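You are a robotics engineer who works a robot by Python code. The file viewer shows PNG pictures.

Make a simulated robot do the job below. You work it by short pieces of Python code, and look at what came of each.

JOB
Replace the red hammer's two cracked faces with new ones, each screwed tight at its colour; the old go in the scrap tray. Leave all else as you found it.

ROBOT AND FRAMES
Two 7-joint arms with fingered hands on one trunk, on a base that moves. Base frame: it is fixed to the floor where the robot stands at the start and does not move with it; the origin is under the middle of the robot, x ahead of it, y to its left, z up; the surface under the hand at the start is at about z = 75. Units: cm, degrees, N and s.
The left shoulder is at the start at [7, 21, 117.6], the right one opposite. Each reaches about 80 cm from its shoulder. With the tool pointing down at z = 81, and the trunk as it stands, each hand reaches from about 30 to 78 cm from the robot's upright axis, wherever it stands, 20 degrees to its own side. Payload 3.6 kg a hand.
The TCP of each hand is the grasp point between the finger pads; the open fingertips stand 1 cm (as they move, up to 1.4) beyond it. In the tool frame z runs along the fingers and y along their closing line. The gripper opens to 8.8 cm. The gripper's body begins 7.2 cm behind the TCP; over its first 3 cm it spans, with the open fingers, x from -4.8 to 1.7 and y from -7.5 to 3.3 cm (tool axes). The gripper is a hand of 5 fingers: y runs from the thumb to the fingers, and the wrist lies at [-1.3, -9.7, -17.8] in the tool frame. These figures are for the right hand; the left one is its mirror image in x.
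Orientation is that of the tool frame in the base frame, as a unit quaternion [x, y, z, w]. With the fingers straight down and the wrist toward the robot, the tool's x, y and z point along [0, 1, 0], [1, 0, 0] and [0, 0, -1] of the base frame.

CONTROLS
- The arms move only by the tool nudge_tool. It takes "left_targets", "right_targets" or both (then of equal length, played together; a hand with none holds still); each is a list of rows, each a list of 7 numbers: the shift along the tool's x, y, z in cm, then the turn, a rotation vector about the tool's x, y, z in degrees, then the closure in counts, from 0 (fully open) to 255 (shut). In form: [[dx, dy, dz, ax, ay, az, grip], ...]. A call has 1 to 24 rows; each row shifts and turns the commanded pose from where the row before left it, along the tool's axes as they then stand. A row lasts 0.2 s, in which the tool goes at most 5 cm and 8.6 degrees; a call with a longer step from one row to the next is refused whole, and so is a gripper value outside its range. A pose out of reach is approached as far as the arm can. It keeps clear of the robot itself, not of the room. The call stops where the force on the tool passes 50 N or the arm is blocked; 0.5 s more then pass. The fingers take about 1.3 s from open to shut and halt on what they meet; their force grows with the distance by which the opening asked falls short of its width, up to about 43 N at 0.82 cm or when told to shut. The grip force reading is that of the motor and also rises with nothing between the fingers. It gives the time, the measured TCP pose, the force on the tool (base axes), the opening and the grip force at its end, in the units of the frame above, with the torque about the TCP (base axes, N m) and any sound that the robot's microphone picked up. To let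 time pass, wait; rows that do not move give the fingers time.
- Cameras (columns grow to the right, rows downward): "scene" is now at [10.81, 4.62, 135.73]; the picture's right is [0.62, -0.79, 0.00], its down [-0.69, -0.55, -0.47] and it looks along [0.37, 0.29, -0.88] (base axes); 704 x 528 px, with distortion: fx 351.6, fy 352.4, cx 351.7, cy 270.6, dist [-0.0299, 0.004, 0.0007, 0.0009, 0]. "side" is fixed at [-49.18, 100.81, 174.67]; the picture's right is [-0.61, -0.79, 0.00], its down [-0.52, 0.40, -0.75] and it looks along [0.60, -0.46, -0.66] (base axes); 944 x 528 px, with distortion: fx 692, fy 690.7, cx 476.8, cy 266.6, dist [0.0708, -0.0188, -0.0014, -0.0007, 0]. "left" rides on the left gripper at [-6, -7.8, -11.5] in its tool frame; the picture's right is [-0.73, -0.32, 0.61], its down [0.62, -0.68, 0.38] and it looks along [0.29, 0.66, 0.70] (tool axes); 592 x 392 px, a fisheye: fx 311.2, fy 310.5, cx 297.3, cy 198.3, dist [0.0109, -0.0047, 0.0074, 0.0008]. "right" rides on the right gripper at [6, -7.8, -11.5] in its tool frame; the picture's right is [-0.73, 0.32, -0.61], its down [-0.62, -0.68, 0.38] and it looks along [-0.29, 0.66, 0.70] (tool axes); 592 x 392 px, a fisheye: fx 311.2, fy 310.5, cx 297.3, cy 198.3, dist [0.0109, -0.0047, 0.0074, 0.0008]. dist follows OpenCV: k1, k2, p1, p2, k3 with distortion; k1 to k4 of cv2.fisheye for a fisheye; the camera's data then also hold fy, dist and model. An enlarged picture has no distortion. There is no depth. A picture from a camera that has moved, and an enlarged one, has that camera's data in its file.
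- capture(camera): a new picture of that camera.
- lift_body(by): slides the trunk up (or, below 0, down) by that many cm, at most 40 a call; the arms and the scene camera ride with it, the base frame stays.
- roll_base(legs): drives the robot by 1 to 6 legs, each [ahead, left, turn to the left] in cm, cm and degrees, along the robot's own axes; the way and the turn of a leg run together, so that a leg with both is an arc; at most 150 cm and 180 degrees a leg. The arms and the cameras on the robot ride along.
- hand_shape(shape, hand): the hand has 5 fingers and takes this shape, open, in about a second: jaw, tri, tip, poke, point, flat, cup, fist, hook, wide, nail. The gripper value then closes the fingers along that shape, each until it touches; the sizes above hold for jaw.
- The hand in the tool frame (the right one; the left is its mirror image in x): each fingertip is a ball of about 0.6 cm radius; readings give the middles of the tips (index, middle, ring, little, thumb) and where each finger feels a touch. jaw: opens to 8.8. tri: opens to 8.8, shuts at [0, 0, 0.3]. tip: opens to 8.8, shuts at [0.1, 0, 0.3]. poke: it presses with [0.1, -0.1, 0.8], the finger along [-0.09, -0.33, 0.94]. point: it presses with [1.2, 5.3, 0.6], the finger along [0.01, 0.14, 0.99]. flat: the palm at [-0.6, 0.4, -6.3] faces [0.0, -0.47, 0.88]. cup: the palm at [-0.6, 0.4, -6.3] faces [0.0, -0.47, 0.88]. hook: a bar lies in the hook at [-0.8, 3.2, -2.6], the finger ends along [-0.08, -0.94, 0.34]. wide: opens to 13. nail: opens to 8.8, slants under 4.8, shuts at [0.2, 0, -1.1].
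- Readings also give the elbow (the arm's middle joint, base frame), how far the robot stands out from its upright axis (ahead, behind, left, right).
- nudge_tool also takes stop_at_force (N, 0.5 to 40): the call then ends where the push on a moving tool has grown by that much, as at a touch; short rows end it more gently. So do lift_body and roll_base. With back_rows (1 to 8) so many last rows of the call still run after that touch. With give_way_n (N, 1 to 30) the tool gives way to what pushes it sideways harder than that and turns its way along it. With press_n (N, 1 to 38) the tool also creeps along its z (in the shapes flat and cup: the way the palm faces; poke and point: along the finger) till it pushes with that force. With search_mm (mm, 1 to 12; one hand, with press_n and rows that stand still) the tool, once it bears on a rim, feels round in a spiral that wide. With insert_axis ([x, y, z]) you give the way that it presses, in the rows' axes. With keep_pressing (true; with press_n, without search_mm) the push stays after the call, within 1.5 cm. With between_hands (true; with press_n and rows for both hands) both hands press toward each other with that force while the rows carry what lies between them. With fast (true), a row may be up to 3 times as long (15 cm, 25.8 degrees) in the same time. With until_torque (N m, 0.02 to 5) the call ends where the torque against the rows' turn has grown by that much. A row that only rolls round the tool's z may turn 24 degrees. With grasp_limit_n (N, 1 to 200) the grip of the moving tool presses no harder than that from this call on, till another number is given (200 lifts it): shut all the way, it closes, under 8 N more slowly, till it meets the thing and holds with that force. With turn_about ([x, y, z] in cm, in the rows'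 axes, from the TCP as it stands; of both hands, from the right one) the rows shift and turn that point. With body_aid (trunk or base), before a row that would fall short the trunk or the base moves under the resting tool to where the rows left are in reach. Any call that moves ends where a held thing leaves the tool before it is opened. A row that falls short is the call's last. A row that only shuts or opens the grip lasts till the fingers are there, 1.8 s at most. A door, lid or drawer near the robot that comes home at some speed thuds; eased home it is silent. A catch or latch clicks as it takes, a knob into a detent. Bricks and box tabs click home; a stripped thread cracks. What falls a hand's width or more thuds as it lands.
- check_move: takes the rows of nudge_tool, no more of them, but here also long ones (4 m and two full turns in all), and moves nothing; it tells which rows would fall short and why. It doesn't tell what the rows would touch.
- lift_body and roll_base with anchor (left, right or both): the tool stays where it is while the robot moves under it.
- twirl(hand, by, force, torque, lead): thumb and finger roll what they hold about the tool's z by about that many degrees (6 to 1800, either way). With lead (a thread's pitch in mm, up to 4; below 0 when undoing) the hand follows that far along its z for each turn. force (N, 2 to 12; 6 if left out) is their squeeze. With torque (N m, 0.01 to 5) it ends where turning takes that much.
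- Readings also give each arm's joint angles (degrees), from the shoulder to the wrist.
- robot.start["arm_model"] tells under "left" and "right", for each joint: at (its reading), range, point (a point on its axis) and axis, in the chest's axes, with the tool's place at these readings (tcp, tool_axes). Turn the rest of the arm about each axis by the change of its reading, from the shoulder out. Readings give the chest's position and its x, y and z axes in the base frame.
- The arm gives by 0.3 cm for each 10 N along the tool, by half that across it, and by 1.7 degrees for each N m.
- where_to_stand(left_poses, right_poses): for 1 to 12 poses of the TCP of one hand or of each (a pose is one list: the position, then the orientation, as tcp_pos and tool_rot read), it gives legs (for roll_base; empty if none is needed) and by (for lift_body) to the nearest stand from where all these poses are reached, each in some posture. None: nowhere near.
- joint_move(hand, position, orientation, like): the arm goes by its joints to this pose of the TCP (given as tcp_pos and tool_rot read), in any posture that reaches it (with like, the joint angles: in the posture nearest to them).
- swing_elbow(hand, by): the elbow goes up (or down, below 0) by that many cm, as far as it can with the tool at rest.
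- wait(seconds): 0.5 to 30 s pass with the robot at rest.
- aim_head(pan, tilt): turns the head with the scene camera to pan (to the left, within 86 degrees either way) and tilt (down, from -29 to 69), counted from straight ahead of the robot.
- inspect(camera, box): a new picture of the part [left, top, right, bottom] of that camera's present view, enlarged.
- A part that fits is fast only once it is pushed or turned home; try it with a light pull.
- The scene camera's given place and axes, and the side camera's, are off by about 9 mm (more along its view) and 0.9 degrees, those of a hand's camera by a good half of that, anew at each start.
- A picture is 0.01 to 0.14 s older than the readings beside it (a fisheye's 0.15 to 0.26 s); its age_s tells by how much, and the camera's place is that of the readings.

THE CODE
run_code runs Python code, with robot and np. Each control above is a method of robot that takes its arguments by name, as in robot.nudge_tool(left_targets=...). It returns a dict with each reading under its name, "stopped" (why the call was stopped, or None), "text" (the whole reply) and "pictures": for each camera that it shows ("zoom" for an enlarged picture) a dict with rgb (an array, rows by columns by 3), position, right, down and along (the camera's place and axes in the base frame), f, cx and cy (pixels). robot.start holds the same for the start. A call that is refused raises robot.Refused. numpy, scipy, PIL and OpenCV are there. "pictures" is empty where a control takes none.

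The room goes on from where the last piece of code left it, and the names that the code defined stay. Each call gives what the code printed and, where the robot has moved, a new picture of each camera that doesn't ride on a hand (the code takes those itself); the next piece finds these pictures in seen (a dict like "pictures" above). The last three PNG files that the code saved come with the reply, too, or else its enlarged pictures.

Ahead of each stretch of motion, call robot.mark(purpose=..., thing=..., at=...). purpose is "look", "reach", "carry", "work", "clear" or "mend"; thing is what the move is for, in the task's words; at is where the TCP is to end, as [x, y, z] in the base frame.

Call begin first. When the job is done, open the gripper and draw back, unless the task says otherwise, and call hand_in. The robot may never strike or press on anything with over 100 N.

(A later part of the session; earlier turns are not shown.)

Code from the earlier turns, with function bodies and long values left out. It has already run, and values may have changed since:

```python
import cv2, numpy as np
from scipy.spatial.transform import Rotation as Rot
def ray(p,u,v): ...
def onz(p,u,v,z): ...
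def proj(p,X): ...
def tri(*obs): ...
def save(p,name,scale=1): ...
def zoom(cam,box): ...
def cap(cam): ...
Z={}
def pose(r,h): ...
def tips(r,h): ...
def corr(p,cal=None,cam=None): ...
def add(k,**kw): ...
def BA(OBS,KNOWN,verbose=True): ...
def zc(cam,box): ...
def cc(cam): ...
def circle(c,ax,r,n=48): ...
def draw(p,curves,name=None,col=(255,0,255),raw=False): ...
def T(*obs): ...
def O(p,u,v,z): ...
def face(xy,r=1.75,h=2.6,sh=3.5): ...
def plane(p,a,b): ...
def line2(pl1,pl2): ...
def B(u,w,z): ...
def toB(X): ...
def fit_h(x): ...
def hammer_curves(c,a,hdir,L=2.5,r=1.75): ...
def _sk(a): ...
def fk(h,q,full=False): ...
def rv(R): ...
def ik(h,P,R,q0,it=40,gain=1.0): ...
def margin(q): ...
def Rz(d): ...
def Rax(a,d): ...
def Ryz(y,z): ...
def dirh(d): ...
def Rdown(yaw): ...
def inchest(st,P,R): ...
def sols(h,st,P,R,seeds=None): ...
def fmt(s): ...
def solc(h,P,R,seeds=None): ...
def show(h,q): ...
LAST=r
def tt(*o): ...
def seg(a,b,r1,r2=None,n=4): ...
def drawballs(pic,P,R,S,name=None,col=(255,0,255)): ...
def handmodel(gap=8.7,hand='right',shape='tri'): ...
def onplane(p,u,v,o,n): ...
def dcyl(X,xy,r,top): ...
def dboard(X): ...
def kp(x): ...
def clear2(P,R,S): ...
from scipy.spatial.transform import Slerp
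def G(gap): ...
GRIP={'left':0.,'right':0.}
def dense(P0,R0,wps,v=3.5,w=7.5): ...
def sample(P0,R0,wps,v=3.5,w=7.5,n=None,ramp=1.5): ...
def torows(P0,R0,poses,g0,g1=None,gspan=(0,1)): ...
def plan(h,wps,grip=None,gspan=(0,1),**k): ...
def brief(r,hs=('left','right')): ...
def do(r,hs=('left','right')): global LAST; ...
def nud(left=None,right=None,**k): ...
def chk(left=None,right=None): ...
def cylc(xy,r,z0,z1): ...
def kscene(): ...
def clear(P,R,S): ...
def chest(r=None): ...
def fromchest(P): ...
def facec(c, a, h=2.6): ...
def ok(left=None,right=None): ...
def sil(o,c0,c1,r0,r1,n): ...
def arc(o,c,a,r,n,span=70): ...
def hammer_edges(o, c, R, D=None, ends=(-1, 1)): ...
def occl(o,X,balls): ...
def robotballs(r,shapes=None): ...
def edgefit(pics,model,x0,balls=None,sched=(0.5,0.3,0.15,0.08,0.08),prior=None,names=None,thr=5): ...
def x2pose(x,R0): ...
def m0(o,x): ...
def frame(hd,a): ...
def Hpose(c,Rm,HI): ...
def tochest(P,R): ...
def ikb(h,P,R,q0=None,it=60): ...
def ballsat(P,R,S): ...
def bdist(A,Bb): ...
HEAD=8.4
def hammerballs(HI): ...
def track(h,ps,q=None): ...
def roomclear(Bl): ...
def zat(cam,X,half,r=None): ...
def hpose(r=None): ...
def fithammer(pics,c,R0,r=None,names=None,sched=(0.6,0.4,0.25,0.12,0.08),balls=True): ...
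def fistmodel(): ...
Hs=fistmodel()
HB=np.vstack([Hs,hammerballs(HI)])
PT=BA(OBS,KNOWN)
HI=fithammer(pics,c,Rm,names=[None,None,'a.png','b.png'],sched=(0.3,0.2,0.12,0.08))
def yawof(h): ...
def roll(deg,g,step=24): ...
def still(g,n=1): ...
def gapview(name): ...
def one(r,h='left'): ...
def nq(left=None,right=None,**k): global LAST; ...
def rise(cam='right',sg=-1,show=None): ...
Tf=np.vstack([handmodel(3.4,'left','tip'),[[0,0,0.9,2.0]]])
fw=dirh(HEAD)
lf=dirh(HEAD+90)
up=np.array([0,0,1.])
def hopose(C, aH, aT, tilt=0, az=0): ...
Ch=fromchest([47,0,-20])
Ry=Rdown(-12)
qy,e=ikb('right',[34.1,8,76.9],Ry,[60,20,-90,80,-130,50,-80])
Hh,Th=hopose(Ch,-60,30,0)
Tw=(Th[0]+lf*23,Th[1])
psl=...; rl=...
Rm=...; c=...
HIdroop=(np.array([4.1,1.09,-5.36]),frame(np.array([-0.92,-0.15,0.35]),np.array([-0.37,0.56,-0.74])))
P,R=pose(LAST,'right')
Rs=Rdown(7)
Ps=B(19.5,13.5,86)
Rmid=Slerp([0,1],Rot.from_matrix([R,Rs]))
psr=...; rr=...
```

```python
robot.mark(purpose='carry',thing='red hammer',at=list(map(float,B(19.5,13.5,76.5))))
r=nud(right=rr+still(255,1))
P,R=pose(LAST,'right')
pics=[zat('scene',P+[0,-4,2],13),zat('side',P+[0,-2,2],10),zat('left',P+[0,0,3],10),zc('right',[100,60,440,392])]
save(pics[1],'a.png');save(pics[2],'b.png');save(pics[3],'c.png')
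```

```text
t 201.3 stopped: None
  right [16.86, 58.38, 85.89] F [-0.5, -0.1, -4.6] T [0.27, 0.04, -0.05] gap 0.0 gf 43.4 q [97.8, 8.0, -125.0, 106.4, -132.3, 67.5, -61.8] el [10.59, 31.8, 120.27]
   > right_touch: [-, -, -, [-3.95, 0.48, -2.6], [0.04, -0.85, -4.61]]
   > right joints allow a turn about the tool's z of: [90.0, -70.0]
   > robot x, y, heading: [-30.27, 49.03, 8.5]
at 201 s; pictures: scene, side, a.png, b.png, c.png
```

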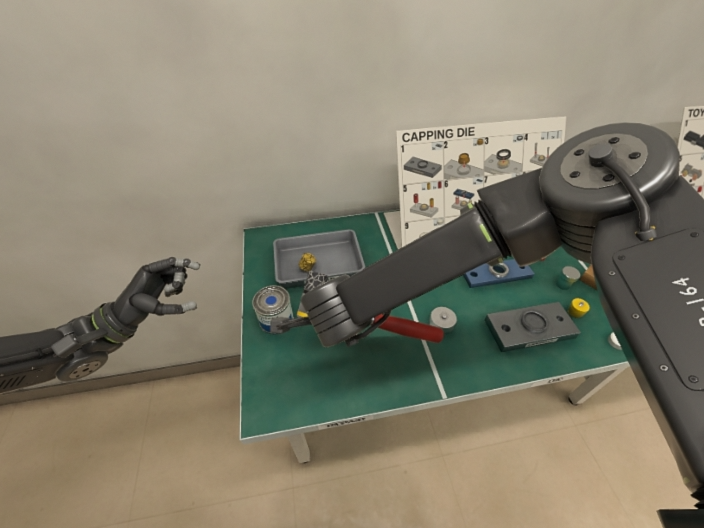

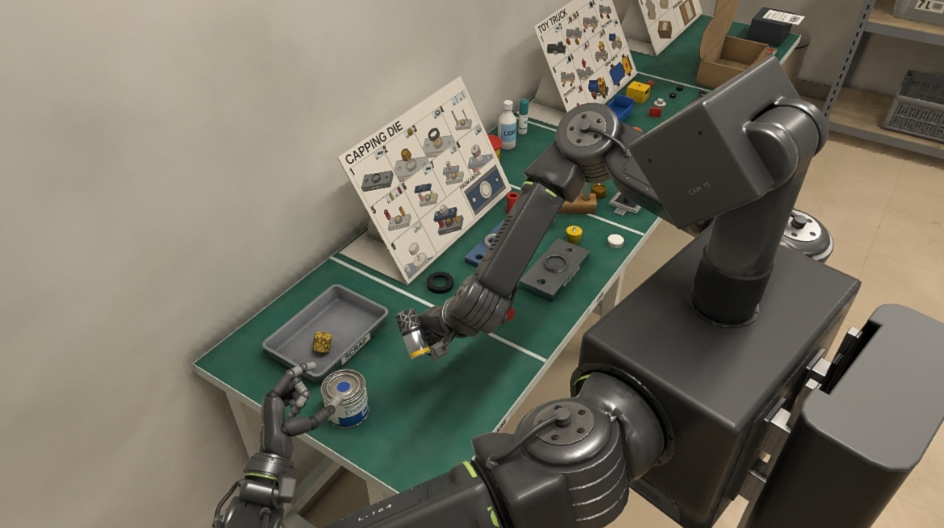

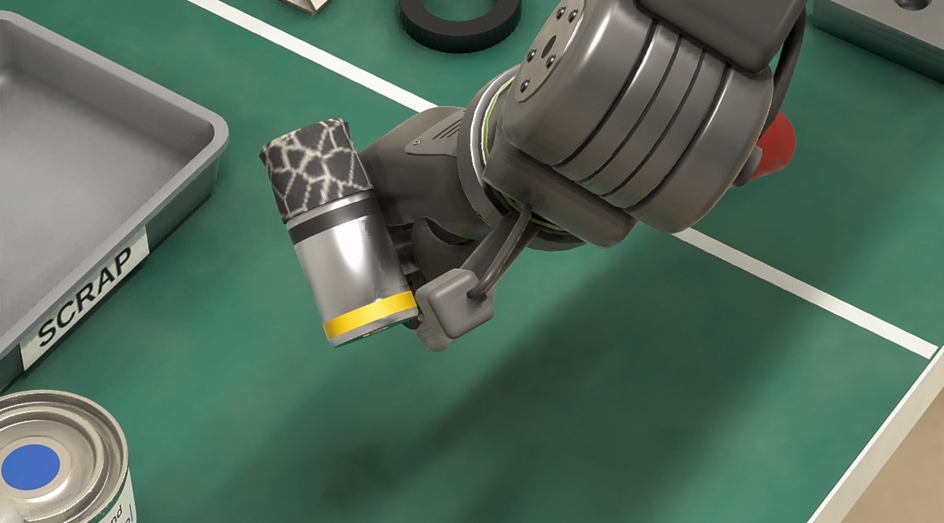

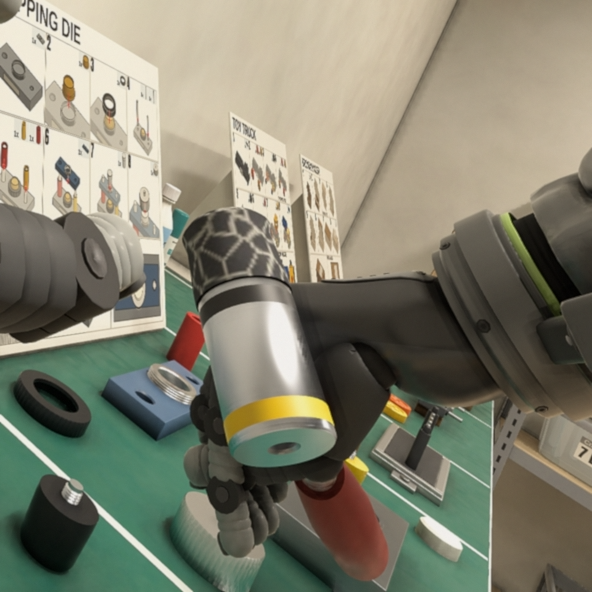

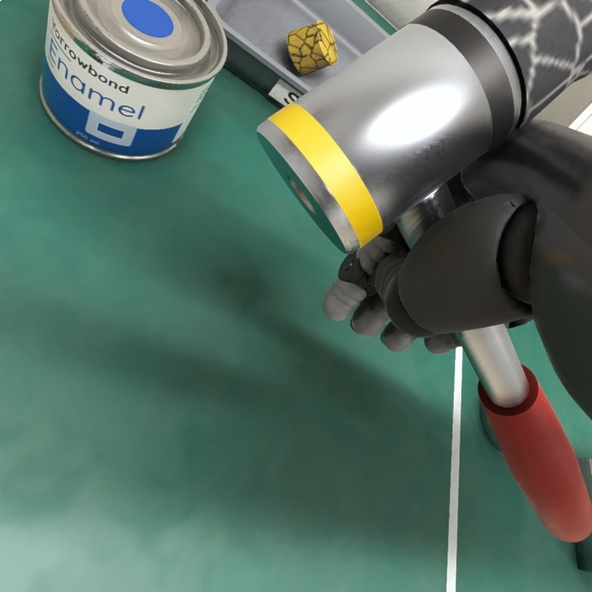

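```python
ho=T((pics[1],372,333),(pics[2],284,448),(pics[3],301,193));he=T((pics[2],360,555),(pics[3],572,520));br=T((pics[1],330,210),(pics[2],247,292),(pics[3],490,75));print(ho,he,br)
a=br[0]-ho[0];a/=np.linalg.norm(a);c=ho[0]+a*2.45;R0=frame(he[0]-c,a)
HI=fithammer(pics,c,R0,names=['a.png',None,'b.png','c.png'],sched=(0.6,0.4,0.25,0.12,0.08))
c,Rm=hpose();print(toB(c),toB(c+Rm[:,0]*24.8))
```

```text
(array([14.38, 62.43, 90.51]), [0.09, 0.04, 0.08]) (array([20.27, 36.45, 81.03]), [0.1, 0.1]) (array([18.07, 61.56, 93.67]), [0.34, 0.15, 0.34])
fit n [6, 56, 89, 94] median 0.018
head [16.31 61.98 91.95] axis [ 0.79 -0.14  0.6 ] handle [ 0.13 -0.91 -0.39]
in hand [ 3.62 -0.11 -6.07] axis [-0.24  0.77 -0.6 ] handle [-0.92  0.02  0.39]
[16.05 14.1  91.95] [38.52  9.85 82.35]
at 201 s; pictures: a.png, b.png, c.png
```

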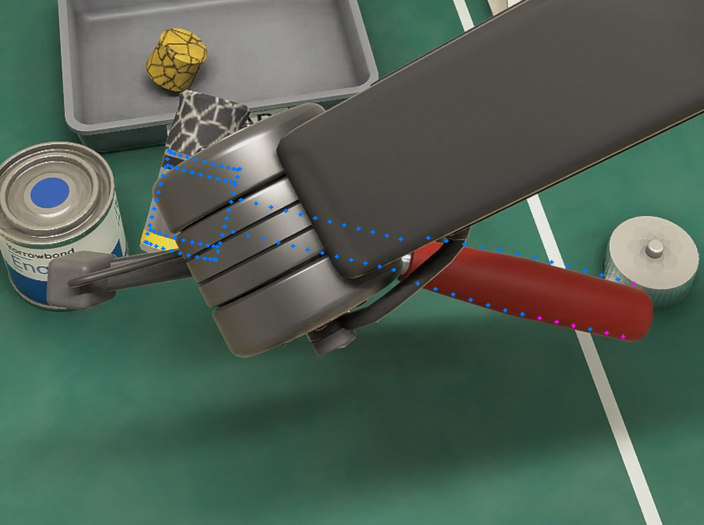

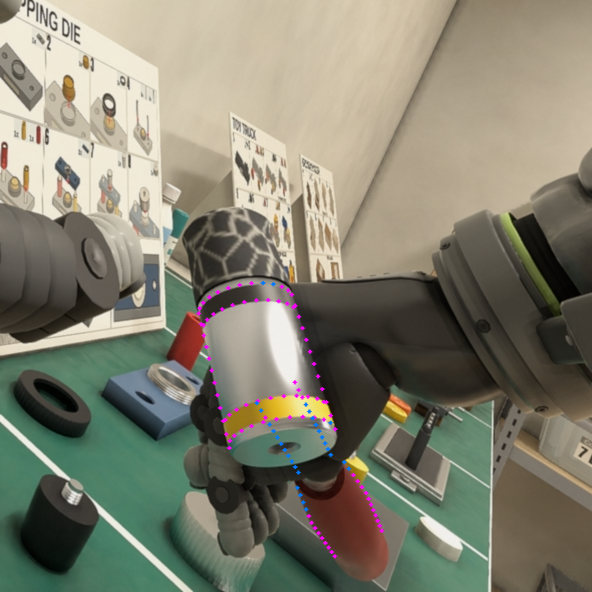

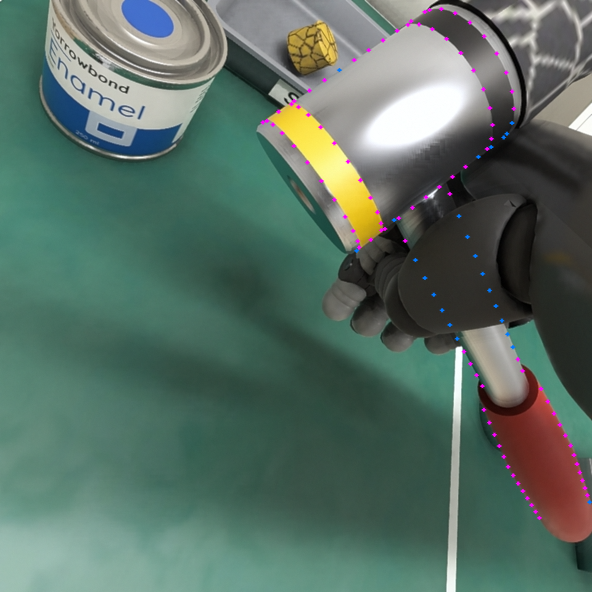

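```python
P,R=pose(LAST,'right');Pd=np.array([P[0],P[1]+0.5,76.5])
rr=torows(P,R,[(np.array([P[0],P[1]+0.5*min(1,i/6),z]),R) for i,z in enumerate([85.2,83.8,82.2,80.9,80.1,79.4,78.6,77.8,77.1,76.7,76.5])],255)
robot.mark(purpose='carry',thing='red hammer',at=list(map(float,Pd)))
if ok(right=rr):
    r=nud(right=rr)
    if abs(r['right_force'][2])<12:
        r=nud(right=[[0,0,0,0,0,0,g] for g in(245,232,220,208,195,175,G(4.2))]+still(G(4.2)))
    P,R=pose(LAST,'right')
    pics=[zat('scene',P+[0,-4,2],13),zat('side',P+[0,-2,2],10),zat('left',P+[0,0,3],10),zc('right',[100,60,440,392])]
    save(pics[1],'a.png');save(pics[2],'b.png');save(pics[3],'c.png')
```

```text
t 203.8 stopped: None
  right [16.62, 58.82, 76.46] F [-0.3, 0.7, -3.1] T [0.0, 0.0, 0.03] gap 0.0 gf 43.2 q [80.9, 6.7, -124.4, 94.6, -144.6, 67.4, -63.7] el [9.76, 32.44, 111.4]
   > right_touch: [[0.72, 0.92, -4.31], -, -, [-4.05, 0.5, -3.07], -]
   > right joints allow a turn about the tool's z of: [80.0, -80.0]
   > robot x, y, heading: [-30.27, 49.03, 8.5]
t 223.5 stopped: None
  right [16.62, 58.82, 76.49] F [0.1, 0.1, 0.9] T [0.01, -0.01, -0.02] gap 3.97 gf 0.1 q [80.9, 6.9, -124.3, 94.7, -144.8, 67.1, -63.5] el [9.72, 32.13, 111.32]
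   > left_mean force: [0.05, 0.0, -0.01]
   > right_mean force: [-0.41, 0.03, -0.62]
   > right joints allow a turn about the tool's z of: [80.0, -80.0]
   > robot x, y, heading: [-30.27, 49.03, 8.5]
at 223 s; pictures: scene, side, a.png, b.png, c.png
```

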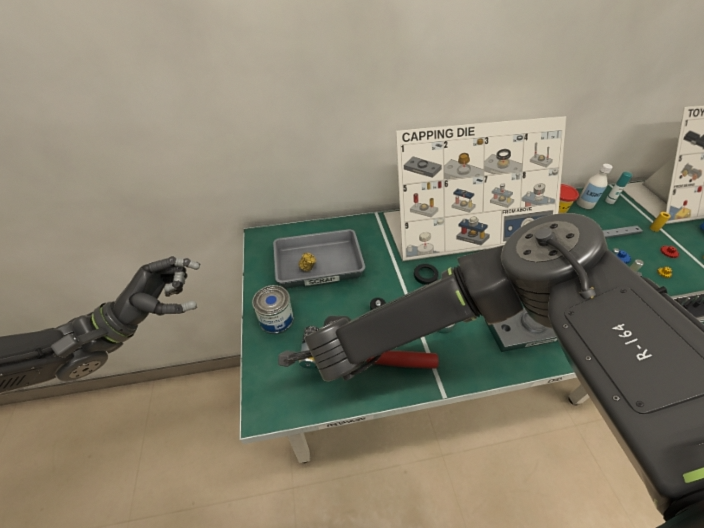

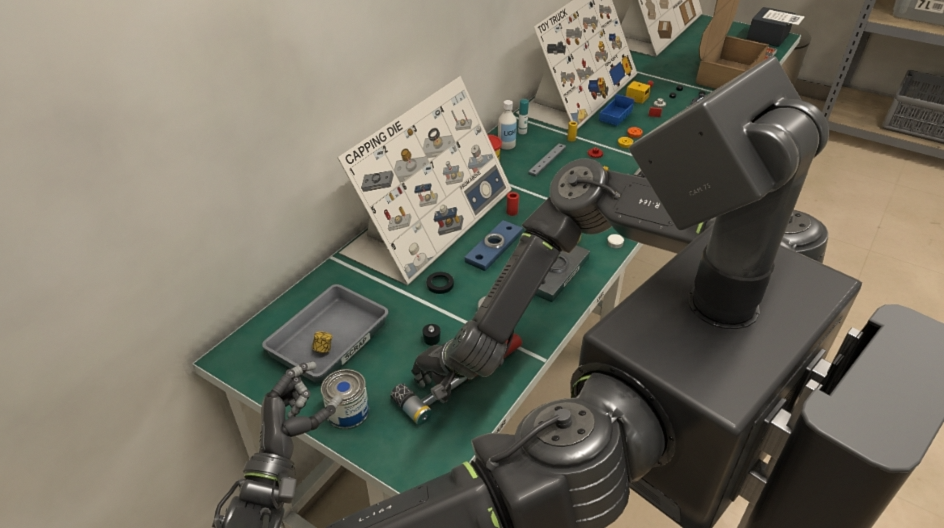

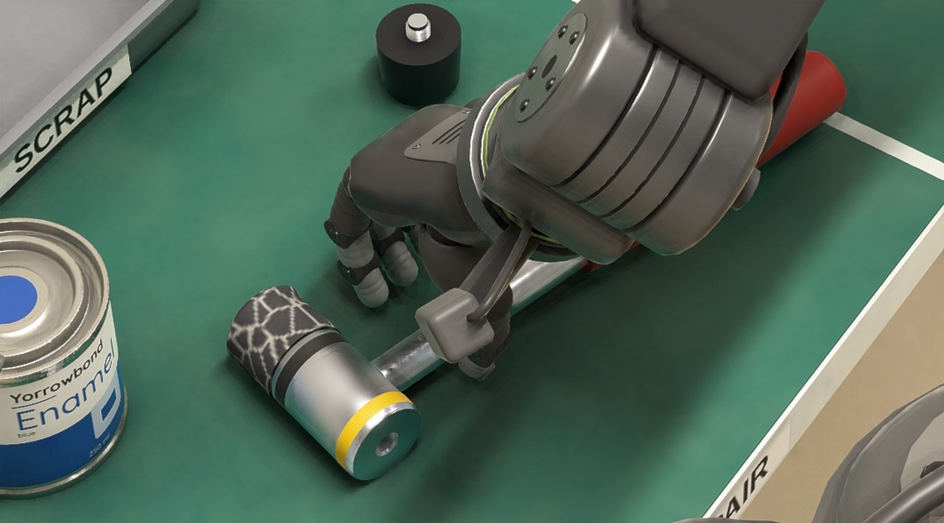

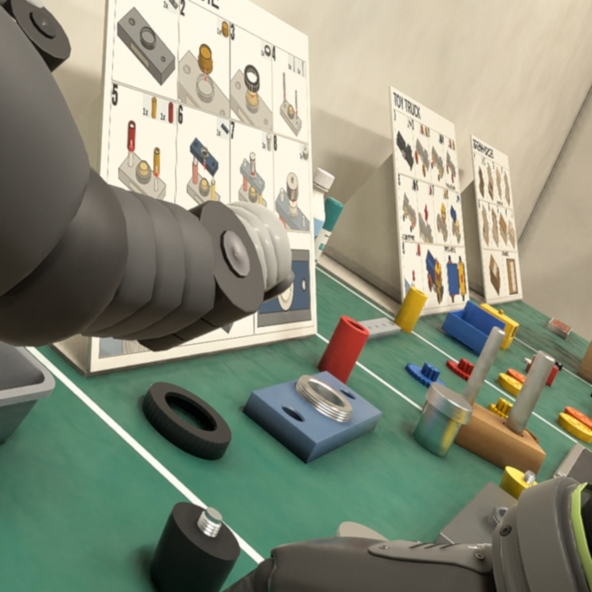

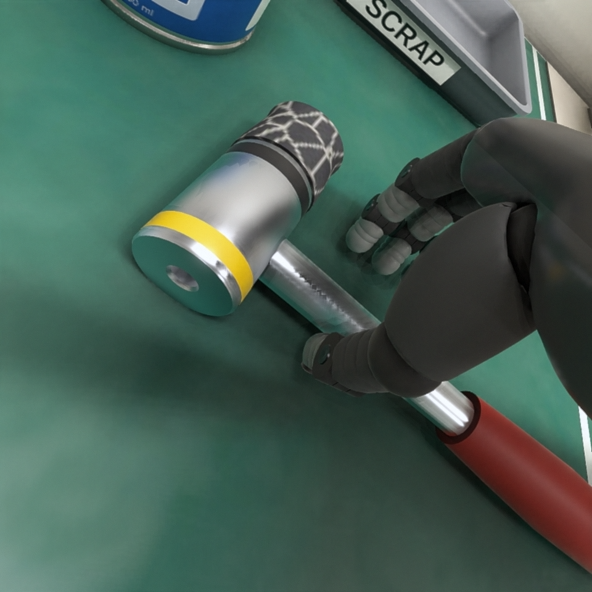

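```python
print([O(Z['c4'],*uv,77.1) for uv in[(446,293),(419,385),(216,316),(250,232)]],O(Z['c4'],512,457,76),PT['ystud'])
YF=np.array([34.09,8.0]);Ry=Rdown(8);Py=np.array([*YF,77.0])-Ry@[0.05,-0.15,0]
P,R=pose(LAST,'right')
rr,psr=plan('right',[(P+[0,0,5],R),(P*0.5+Py*0.5+[0,0,11.5],Rdown(5)),(Py+[0,0.5,9],Ry),(Py+[0,0,6],Ry)],v=4.2,ramp=2)
r2=torows(*psr[-1],sample(*psr[-1],[(Py,Ry)],n=3),100)
print(len(rr),ok(right=rr+r2));tk=track('right',psr);print(show('right',tk[-1][0]))
```

```text
[array([34.68, 12.16, 77.1 ]), array([27.27,  9.54, 77.1 ]), array([21.95, 25.37, 77.1 ]), array([29.16, 28.11, 77.1 ])] [27.4   1.12 76.  ] [34.09  7.98 78.31]
CHECK: right hand would fall short: row 17, 19, 20 (row 17: joint 7 at its end (1 is at the shoulder); short by 2.4 cm and 1.0 degrees; another posture of the arm reaches the last pose; with body_aid the robot looks for a place from which the rows are in reach)
right fingertips at the last pose, as now bent (base frame): [[37.1, 9.1, 76.9], [37.3, 7.6, 76.9], [37.5, 6.2, 77.2], [37.9, 5.0, 78.3], [32.1, 7.7, 77.0]]
18 False
[   71    66   -95    65   -87    29  -172] m  0 el    21   -48    -5
at 223 s; pictures: scene, side
```

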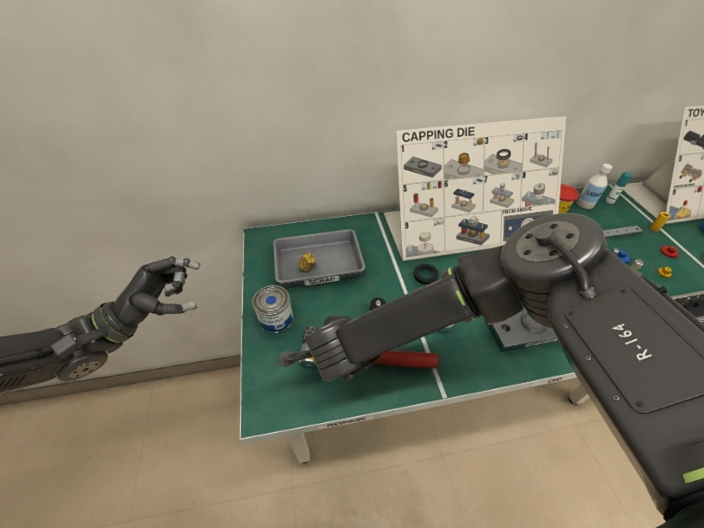

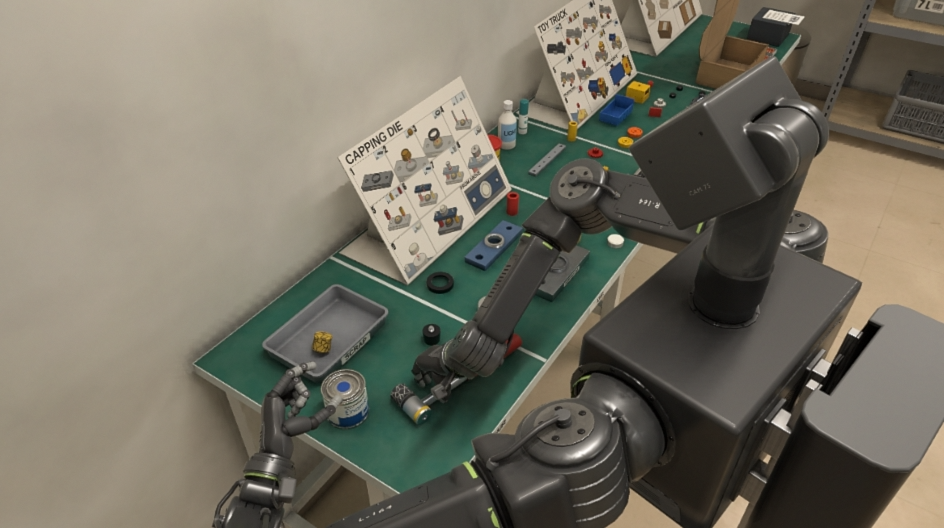

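```python
Ry=Rdown(-10);Py=np.array([*YF,77.0])-Ry@[0.05,-0.15,0]
rr,psr=plan('right',[(P+[0,0,5],R),(P*0.5+Py*0.5+[0,0,10.5],Rdown(-3)),(Py+[0,1.5,8.5],Ry),(Py+[0,0,6],Ry)],v=4.2,ramp=2)
r2=torows(*psr[-1],sample(*psr[-1],[(Py,Ry)],n=3),100)
if ok(right=rr+r2):
    robot.mark(purpose='reach',thing='new yellow face',at=list(map(float,Py)))
    nud(right=rr)
    do(robot.hand_shape(shape='tri',hand='right'),['right']);GRIP['right']=0
    zz=zat('right',[*YF,77],7);draw(zz,face(YF),'a.png')
    zz2=zat('side',[*YF,79],7);draw(zz2,face(YF),'b.png')
```

```text
t 228.1 stopped: None
  right [34.52, 7.96, 83.14] F [0.8, -0.3, -0.6] T [0.02, 0.0, 0.01] gap 4.2 gf 0.0 q [88.8, 63.3, -122.7, 70.5, -108.7, 26.4, -133.9] el [-0.56, 5.87, 116.1]
   > right joints allow a turn about the tool's z of: [90.0, 0.0]
   > robot x, y, heading: [-30.27, 49.03, 8.5]
t 229.0 stopped: None
  right [34.52, 7.98, 83.15] F [0.3, 1.1, -0.7] T [0.02, 0.0, 0.0] gap 8.8 gf 0.0 q [88.8, 63.3, -122.7, 70.6, -108.7, 26.4, -133.8] el [-0.56, 5.87, 116.1]
   > robot x, y, heading: [-30.27, 49.03, 8.5]
at 229 s; pictures: scene, side, a.png, b.png
```

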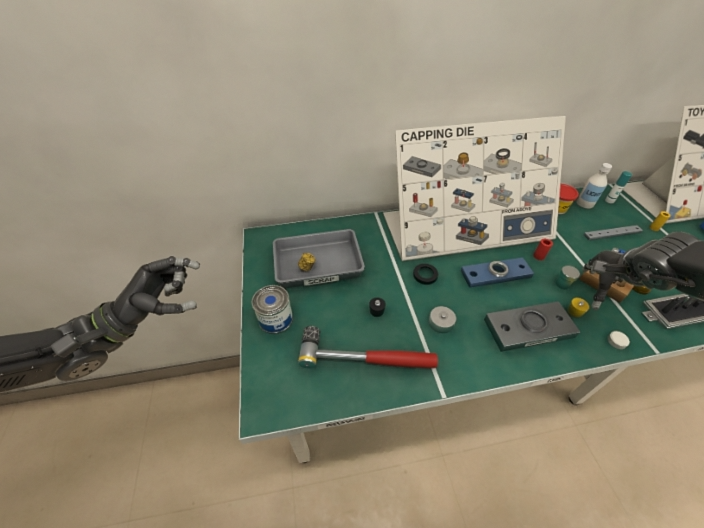

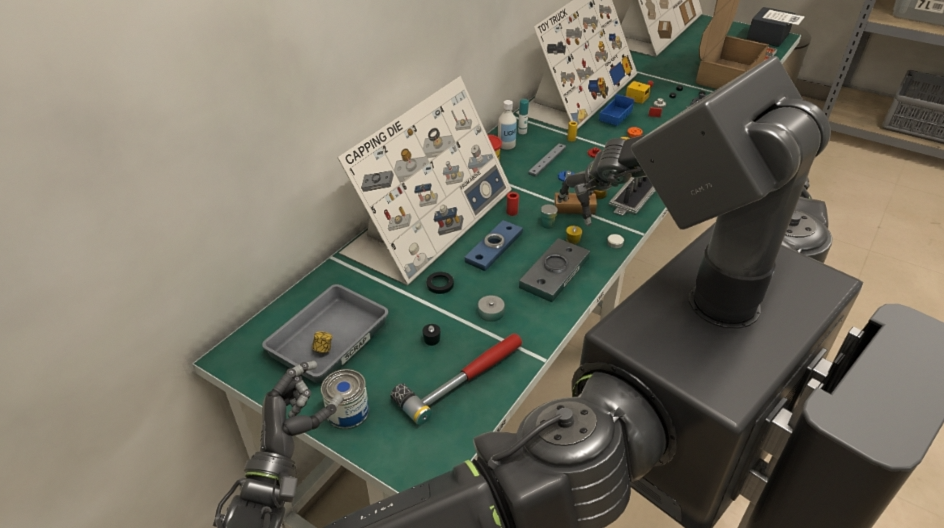

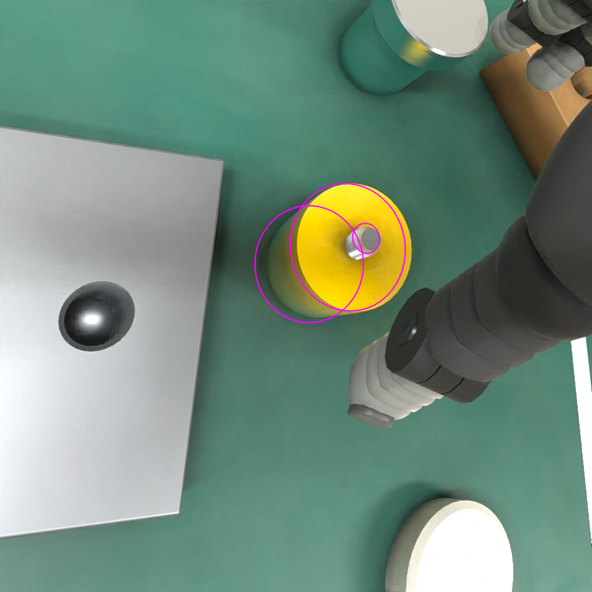

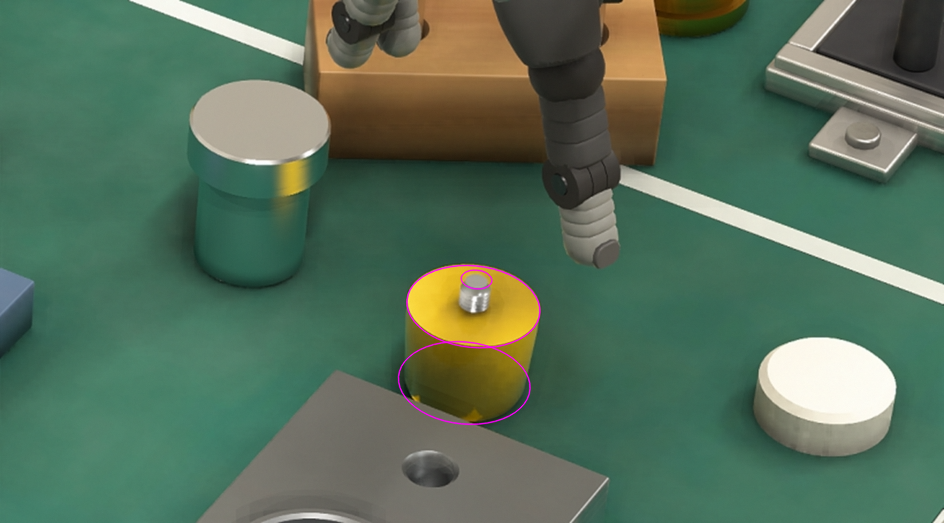

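```python
c=B(15,13,76.7);R0=frame(np.array([0.12,-0.99,0]),np.array([0.99,0.12,0]))
pics=[zat('scene',B(25,11,76.7),13),zat('side',B(22,11,76.7),9)]
print(O(seen['scene']|{'cam':'scene'},309,351,76.7),O(seen['scene']|{'cam':'scene'},436,360,76.7))
c=O(seen['scene']|{'cam':'scene'},309,351,76.7);R0=frame(O(seen['scene']|{'cam':'scene'},436,360,76.7)-c,np.array([0.99,0.12,0]))
x=edgefit(pics,lambda o,x:hammer_edges(o,*x2pose(x,R0)),[*c,0,0,0],sched=(0.6,0.4,0.25,0.12,0.08),names=['a.png','b.png'])
LIE=x2pose(x,R0);print(LIE[0],LIE[1].T,toB(LIE[0]))
YF=np.array([34.15,7.92]);Py=np.array([*YF,77.0])-Ry@[0.05,-0.15,0]
robot.mark(purpose='reach',thing='new yellow face',at=list(map(float,Py)))
rr,psr=plan('right',[(Py,Ry)],grip=G(4.9),gspan=(0,0.5),n=6)
if ok(right=rr):
    nud(right=rr)
    r=nud(right=still(255),grasp_limit_n=12);PYg,RYg=pose(r,'right');print(r['right_fingertips'])
    save(zat('right',[*YF,77],4),'c.png')
```

```text
[15.75 63.63 76.7 ] [17.22 38.98 76.7 ]
fit n [114, 114] median 0.011
[15.34 63.61 76.67] [[ 0.06 -1.    0.01]
 [ 1.    0.06 -0.01]
 [ 0.01  0.02  1.  ]] [14.19 13.71 76.67]
t 230.8 stopped: None
  right [34.4, 7.99, 76.98] F [0.1, 0.7, -0.2] T [-0.03, -0.04, -0.02] gap 4.85 gf 0.0 q [78.8, 57.3, -122.3, 61.8, -111.4, 19.0, -128.3] el [1.49, 7.6, 112.76]
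   > right joints allow a turn about the tool's z of: [80.0, 0.0]
   > robot x, y, heading: [-30.27, 49.03, 8.5]
t 232.7 stopped: None
  right [34.4, 7.99, 76.97] F [0.0, 0.2, -0.5] T [0.02, -0.01, 0.02] gap 2.72 gf 9.5 q [78.8, 57.3, -122.3, 61.8, -111.5, 19.0, -128.3] el [1.49, 7.6, 112.76]
   > left_mean force: [-0.03, -0.01, -0.07]
   > right_mean force: [0.12, 0.03, 0.1]
   > right_touch: [[0.53, 1.49, 0.31], [-0.6, 1.34, 0.26], -, -, [0.02, -1.76, 0.15]]
   > right joints allow a turn about the tool's z of: [80.0, 0.0]
   > robot x, y, heading: [-30.27, 49.03, 8.5]
[[0.9, 1.74, 0.3], [-0.66, 1.78, 0.28], [-2.08, -0.63, -5.04], [-3.05, -0.61, -5.54], [-0.01, -2.24, 0.19]]
at 233 s; pictures: scene, side, a.png, b.png, c.png
```

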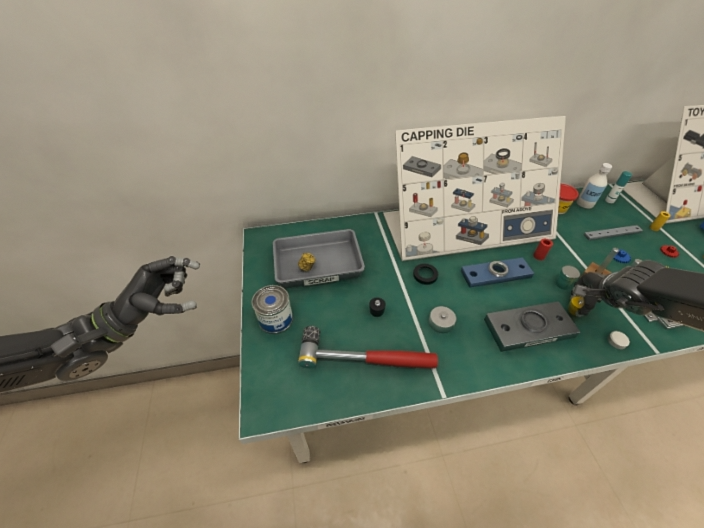

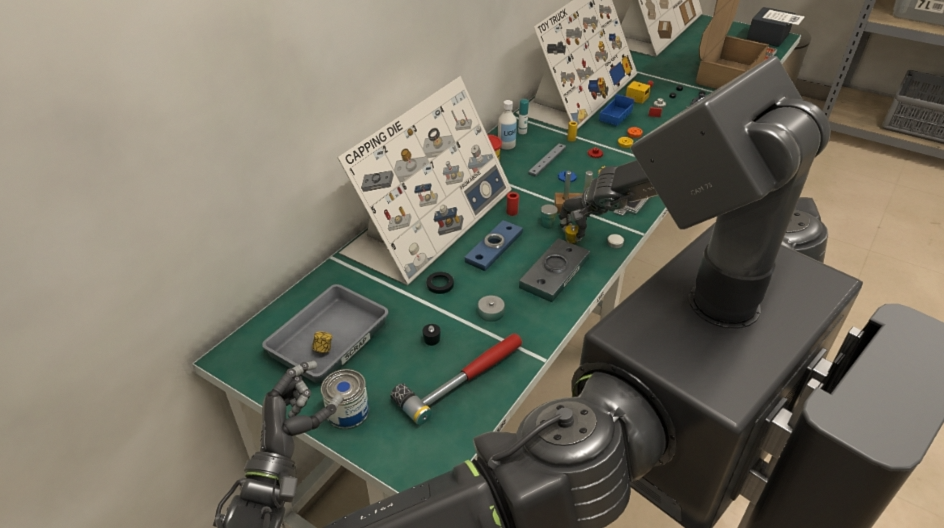

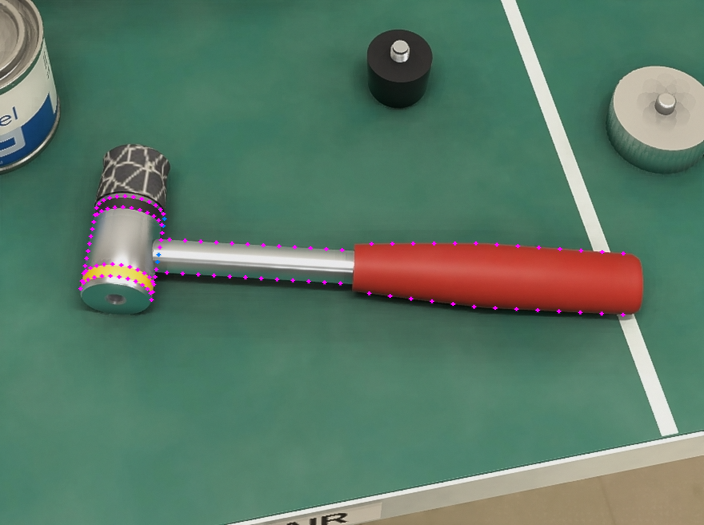

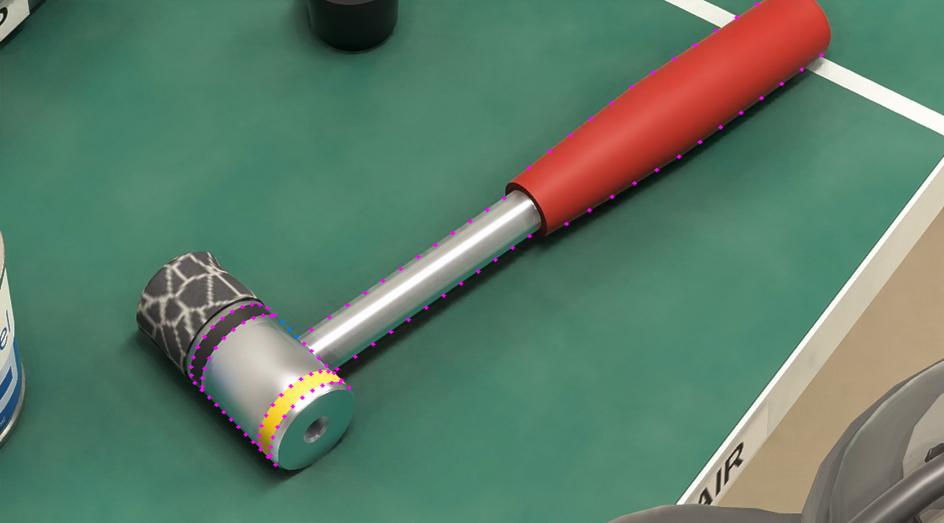

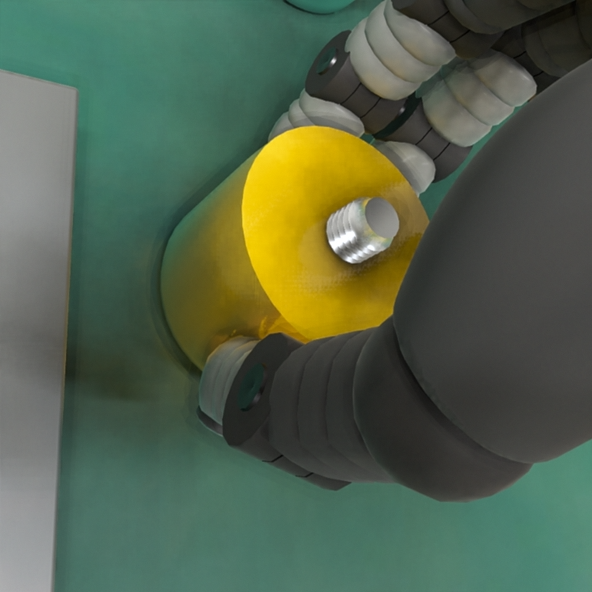

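```python
robot.mark(purpose='carry',thing='new yellow face',at=list(map(float,Hh[0])))
do(robot.hand_shape(shape='tri',hand='left'),['left']);GRIP['left']=0
P,R=pose(LAST,'right');sl=Slerp([0,1],Rot.from_matrix([R,Hh[1]]))
rr,psr=plan('right',[(P+[0,0.3,5],R),(P*0.65+Hh[0]*0.35+[0,0,7],sl(0.3).as_matrix()),Hh],n=24,ramp=2)
rl,psl=plan('left',[(Th[0]+lf*5.5,Th[1])],grip=G(5.0),n=12,ramp=2);rl=still(0,12)+rl
print(np.abs(np.array(rr))[:,:3].max(),np.linalg.norm(np.array(rr)[:,3:6],axis=1).max(),np.linalg.norm(np.array(rr)[:,:3],axis=1).max())
print([round(float(ballsat(*a,handmodel(3))[:,2].min()),1) for a in psr])
if ok(left=rl,right=rr):
    nud(left=rl,right=rr)
    pics=[zat('scene',Ch,6),zat('side',Ch,6),zat('left',Ch,5),zat('right',Ch,4)]
    for p_,n_ in zip(pics,'abcd'): save(p_,n_+'.png')
    save(pics[0],'a.png');save(pics[1],'b.png');save(pics[2],'c.png')
```

```text
t 233.6 stopped: None
  left [13.25, 79.25, 97.44] F [0.0, 0.1, -0.3] T [-0.02, 0.0, 0.0] gap 7.92 gf 0.1 q [73.4, 67.4, -119.7, 90.1, 51.3, 67.9, 86.5] el [-17.35, 99.72, 112.28]
   > right_touch: [[0.66, 1.38, 0.31], [-0.58, 1.4, 0.3], -, -, [0.04, -1.84, 0.24]]
   > robot x, y, heading: [-30.27, 49.03, 8.5]
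2.6960779400167345 5.815142145462465 2.713729447886364
[77.4, 79.4, 82.1, 84.3, 85.7, 86.8, 87.7, 88.5, 89.1, 89.8, 90.4, 91.1, 91.7, 92.3, 92.8, 93.3, 93.8, 94.2, 94.6, 94.7, 94.4, 94.0, 93.7, 93.6]
t 239.9 stopped: None
  left [15.55, 62.13, 97.58] F [0.0, -0.8, 0.7] T [-0.03, -0.01, -0.02] gap 5.16 gf 0.1 q [67.3, 52.6, -111.2, 104.0, 69.7, 50.9, 59.5] el [-10.85, 96.33, 108.77]
  right [16.6, 55.29, 97.84] F [0.9, 0.0, -0.5] T [0.02, -0.01, 0.01] gap 2.49 gf 11.7 q [86.3, 51.0, -109.1, 117.2, -100.2, 12.8, -38.5] el [4.05, 10.7, 115.69]
   > right_touch: [[0.64, 1.44, 0.33], [-0.6, 1.48, 0.42], -, -, [0.13, -1.73, 0.11]]
   > left joints allow a turn about the tool's z of: [60.0, -180.0]
   > right joints allow a turn about the tool's z of: [0.0, 0.0]
   > robot x, y, heading: [-30.27, 49.03, 8.5]
at 240 s; pictures: scene, side, a.png, b.png, c.png
```

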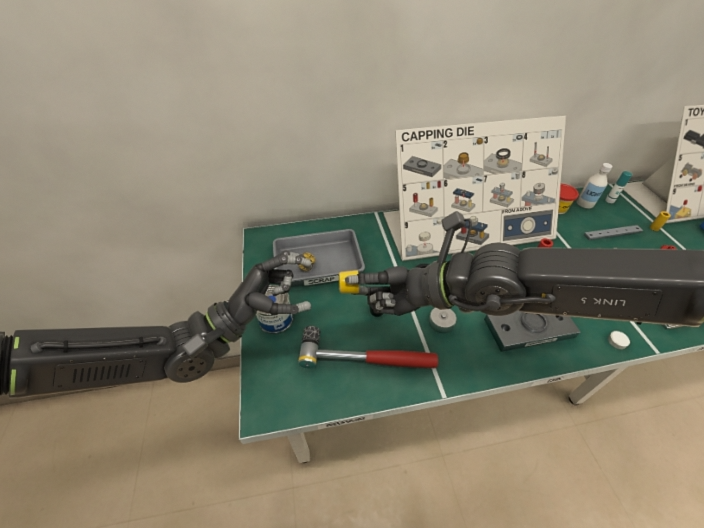

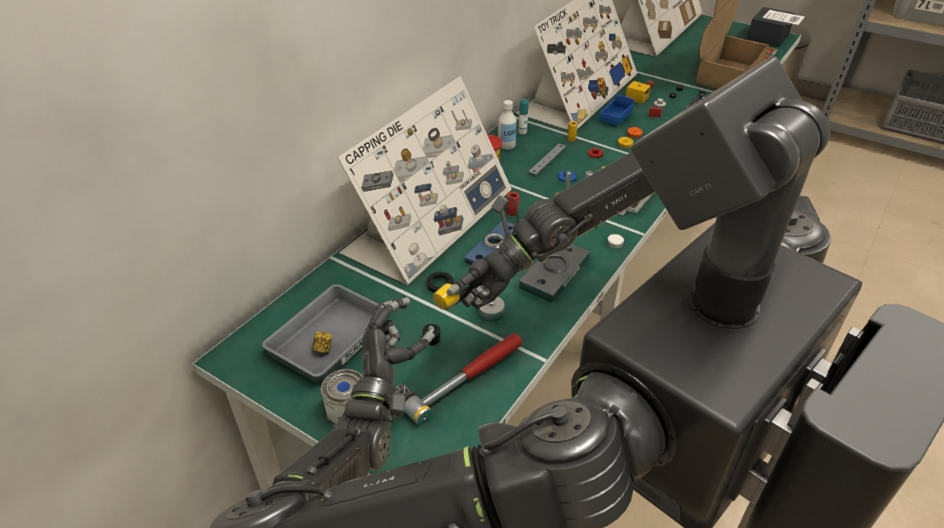

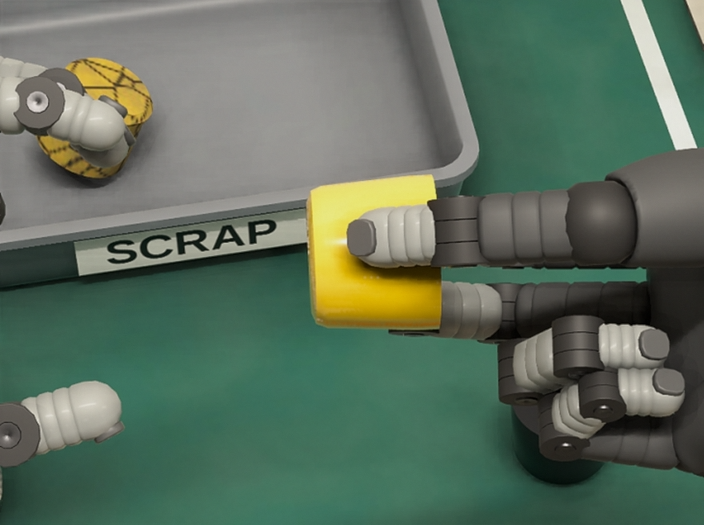

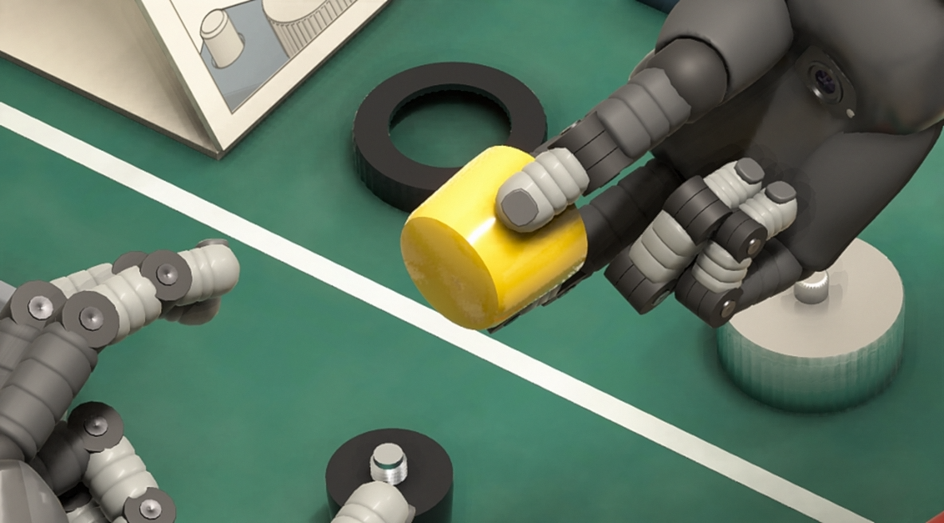

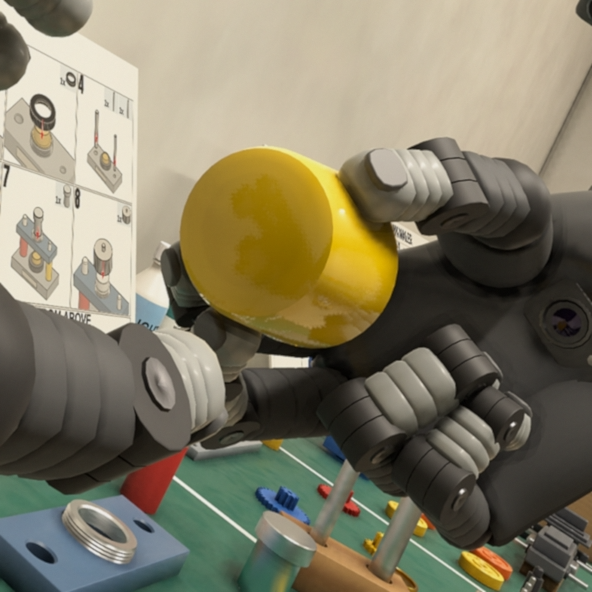

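```python
FD=dict(r=1.7,h=2.8,re=1.55)
def face_edges(o,c,a,D=None,stud=False):
    D=D or FD;E=sil(o,c-a*0.15,c-a*(D['h']-0.5),D['r'],D['r'],12)
    v=(o-c)/np.linalg.norm(o-c);k=v@a
    E+=arc(o,c,a,D['r'],28 if k>0.08 else 15,170 if k>0.08 else 75)
    e=c-a*D['h'];v=(o-e)/np.linalg.norm(o-e)
    if v@a<-0.08: E+=arc(2*e-o,e,a,D['re'],14,70)
    else: E+=arc(o,e,a,D['re'],14,60)
    return E
def a_from(x,a0):
    R0=Ryz([0.31,0.52,0.8],a0);v=R0@np.array([x[0]/10,x[1]/10,1]);return v/np.linalg.norm(v)
def fitface(pics,c,a,h,names=None,sched=(0.4,0.25,0.12,0.08),free=False):
    ks=['r','h','re']
    # edge count must stay fixed: decide visibility from the start guess
    def m(o,x): return face_edges2(o,x[:3],a_from(x[3:5],a),dict(zip(ks,x[5:])) if free else FD,(o-c)@a/np.linalg.norm(o-c),(o-c+a*2.8)@a/np.linalg.norm(o-c))
    x=edgefit(pics,m,[*c,0,0]+([FD[k] for k in ks] if free else []),robotballs(LAST),sched=sched,names=names)
    c2,a2=x[:3],a_from(x[3:5],a);P,R=pose(LAST,h);print('face',c2,a2,x[5:],'in',h,R.T@(c2-P),R.T@a2);return R.T@(c2-P),R.T@a2
def face_edges2(o,c,a,D,k1,k2):
    E=sil(o,c-a*0.15,c-a*(D['h']-0.5),D['r'],D['r'],12)
    E+=arc(o,c,a,D['r'],28 if k1>0.08 else 15,170 if k1>0.08 else 75)
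    e=c-a*D['h']
    E+=arc(2*e-o,e,a,D['re'],14,60) if k2<0 else arc(o,e,a,D['re'],14,60)
    return E
P,R=pose(LAST,'right')
FI=fitface(pics,P+R@[0.05,-0.15,-0.75],-R[:,2],'right',names=['a.png','b.png','c.png',None],free=True)
```

```text
fit n [44, 30, 40, 16] median 0.02
face [16.91 54.31 97.88] [ 0.18 -0.98 -0.03] [1.68 2.91 1.51] in right [ 0.16  0.05 -1.02] [ 0.02  0.04 -1.  ]
at 240 s; pictures: a.png, b.png, c.png
```

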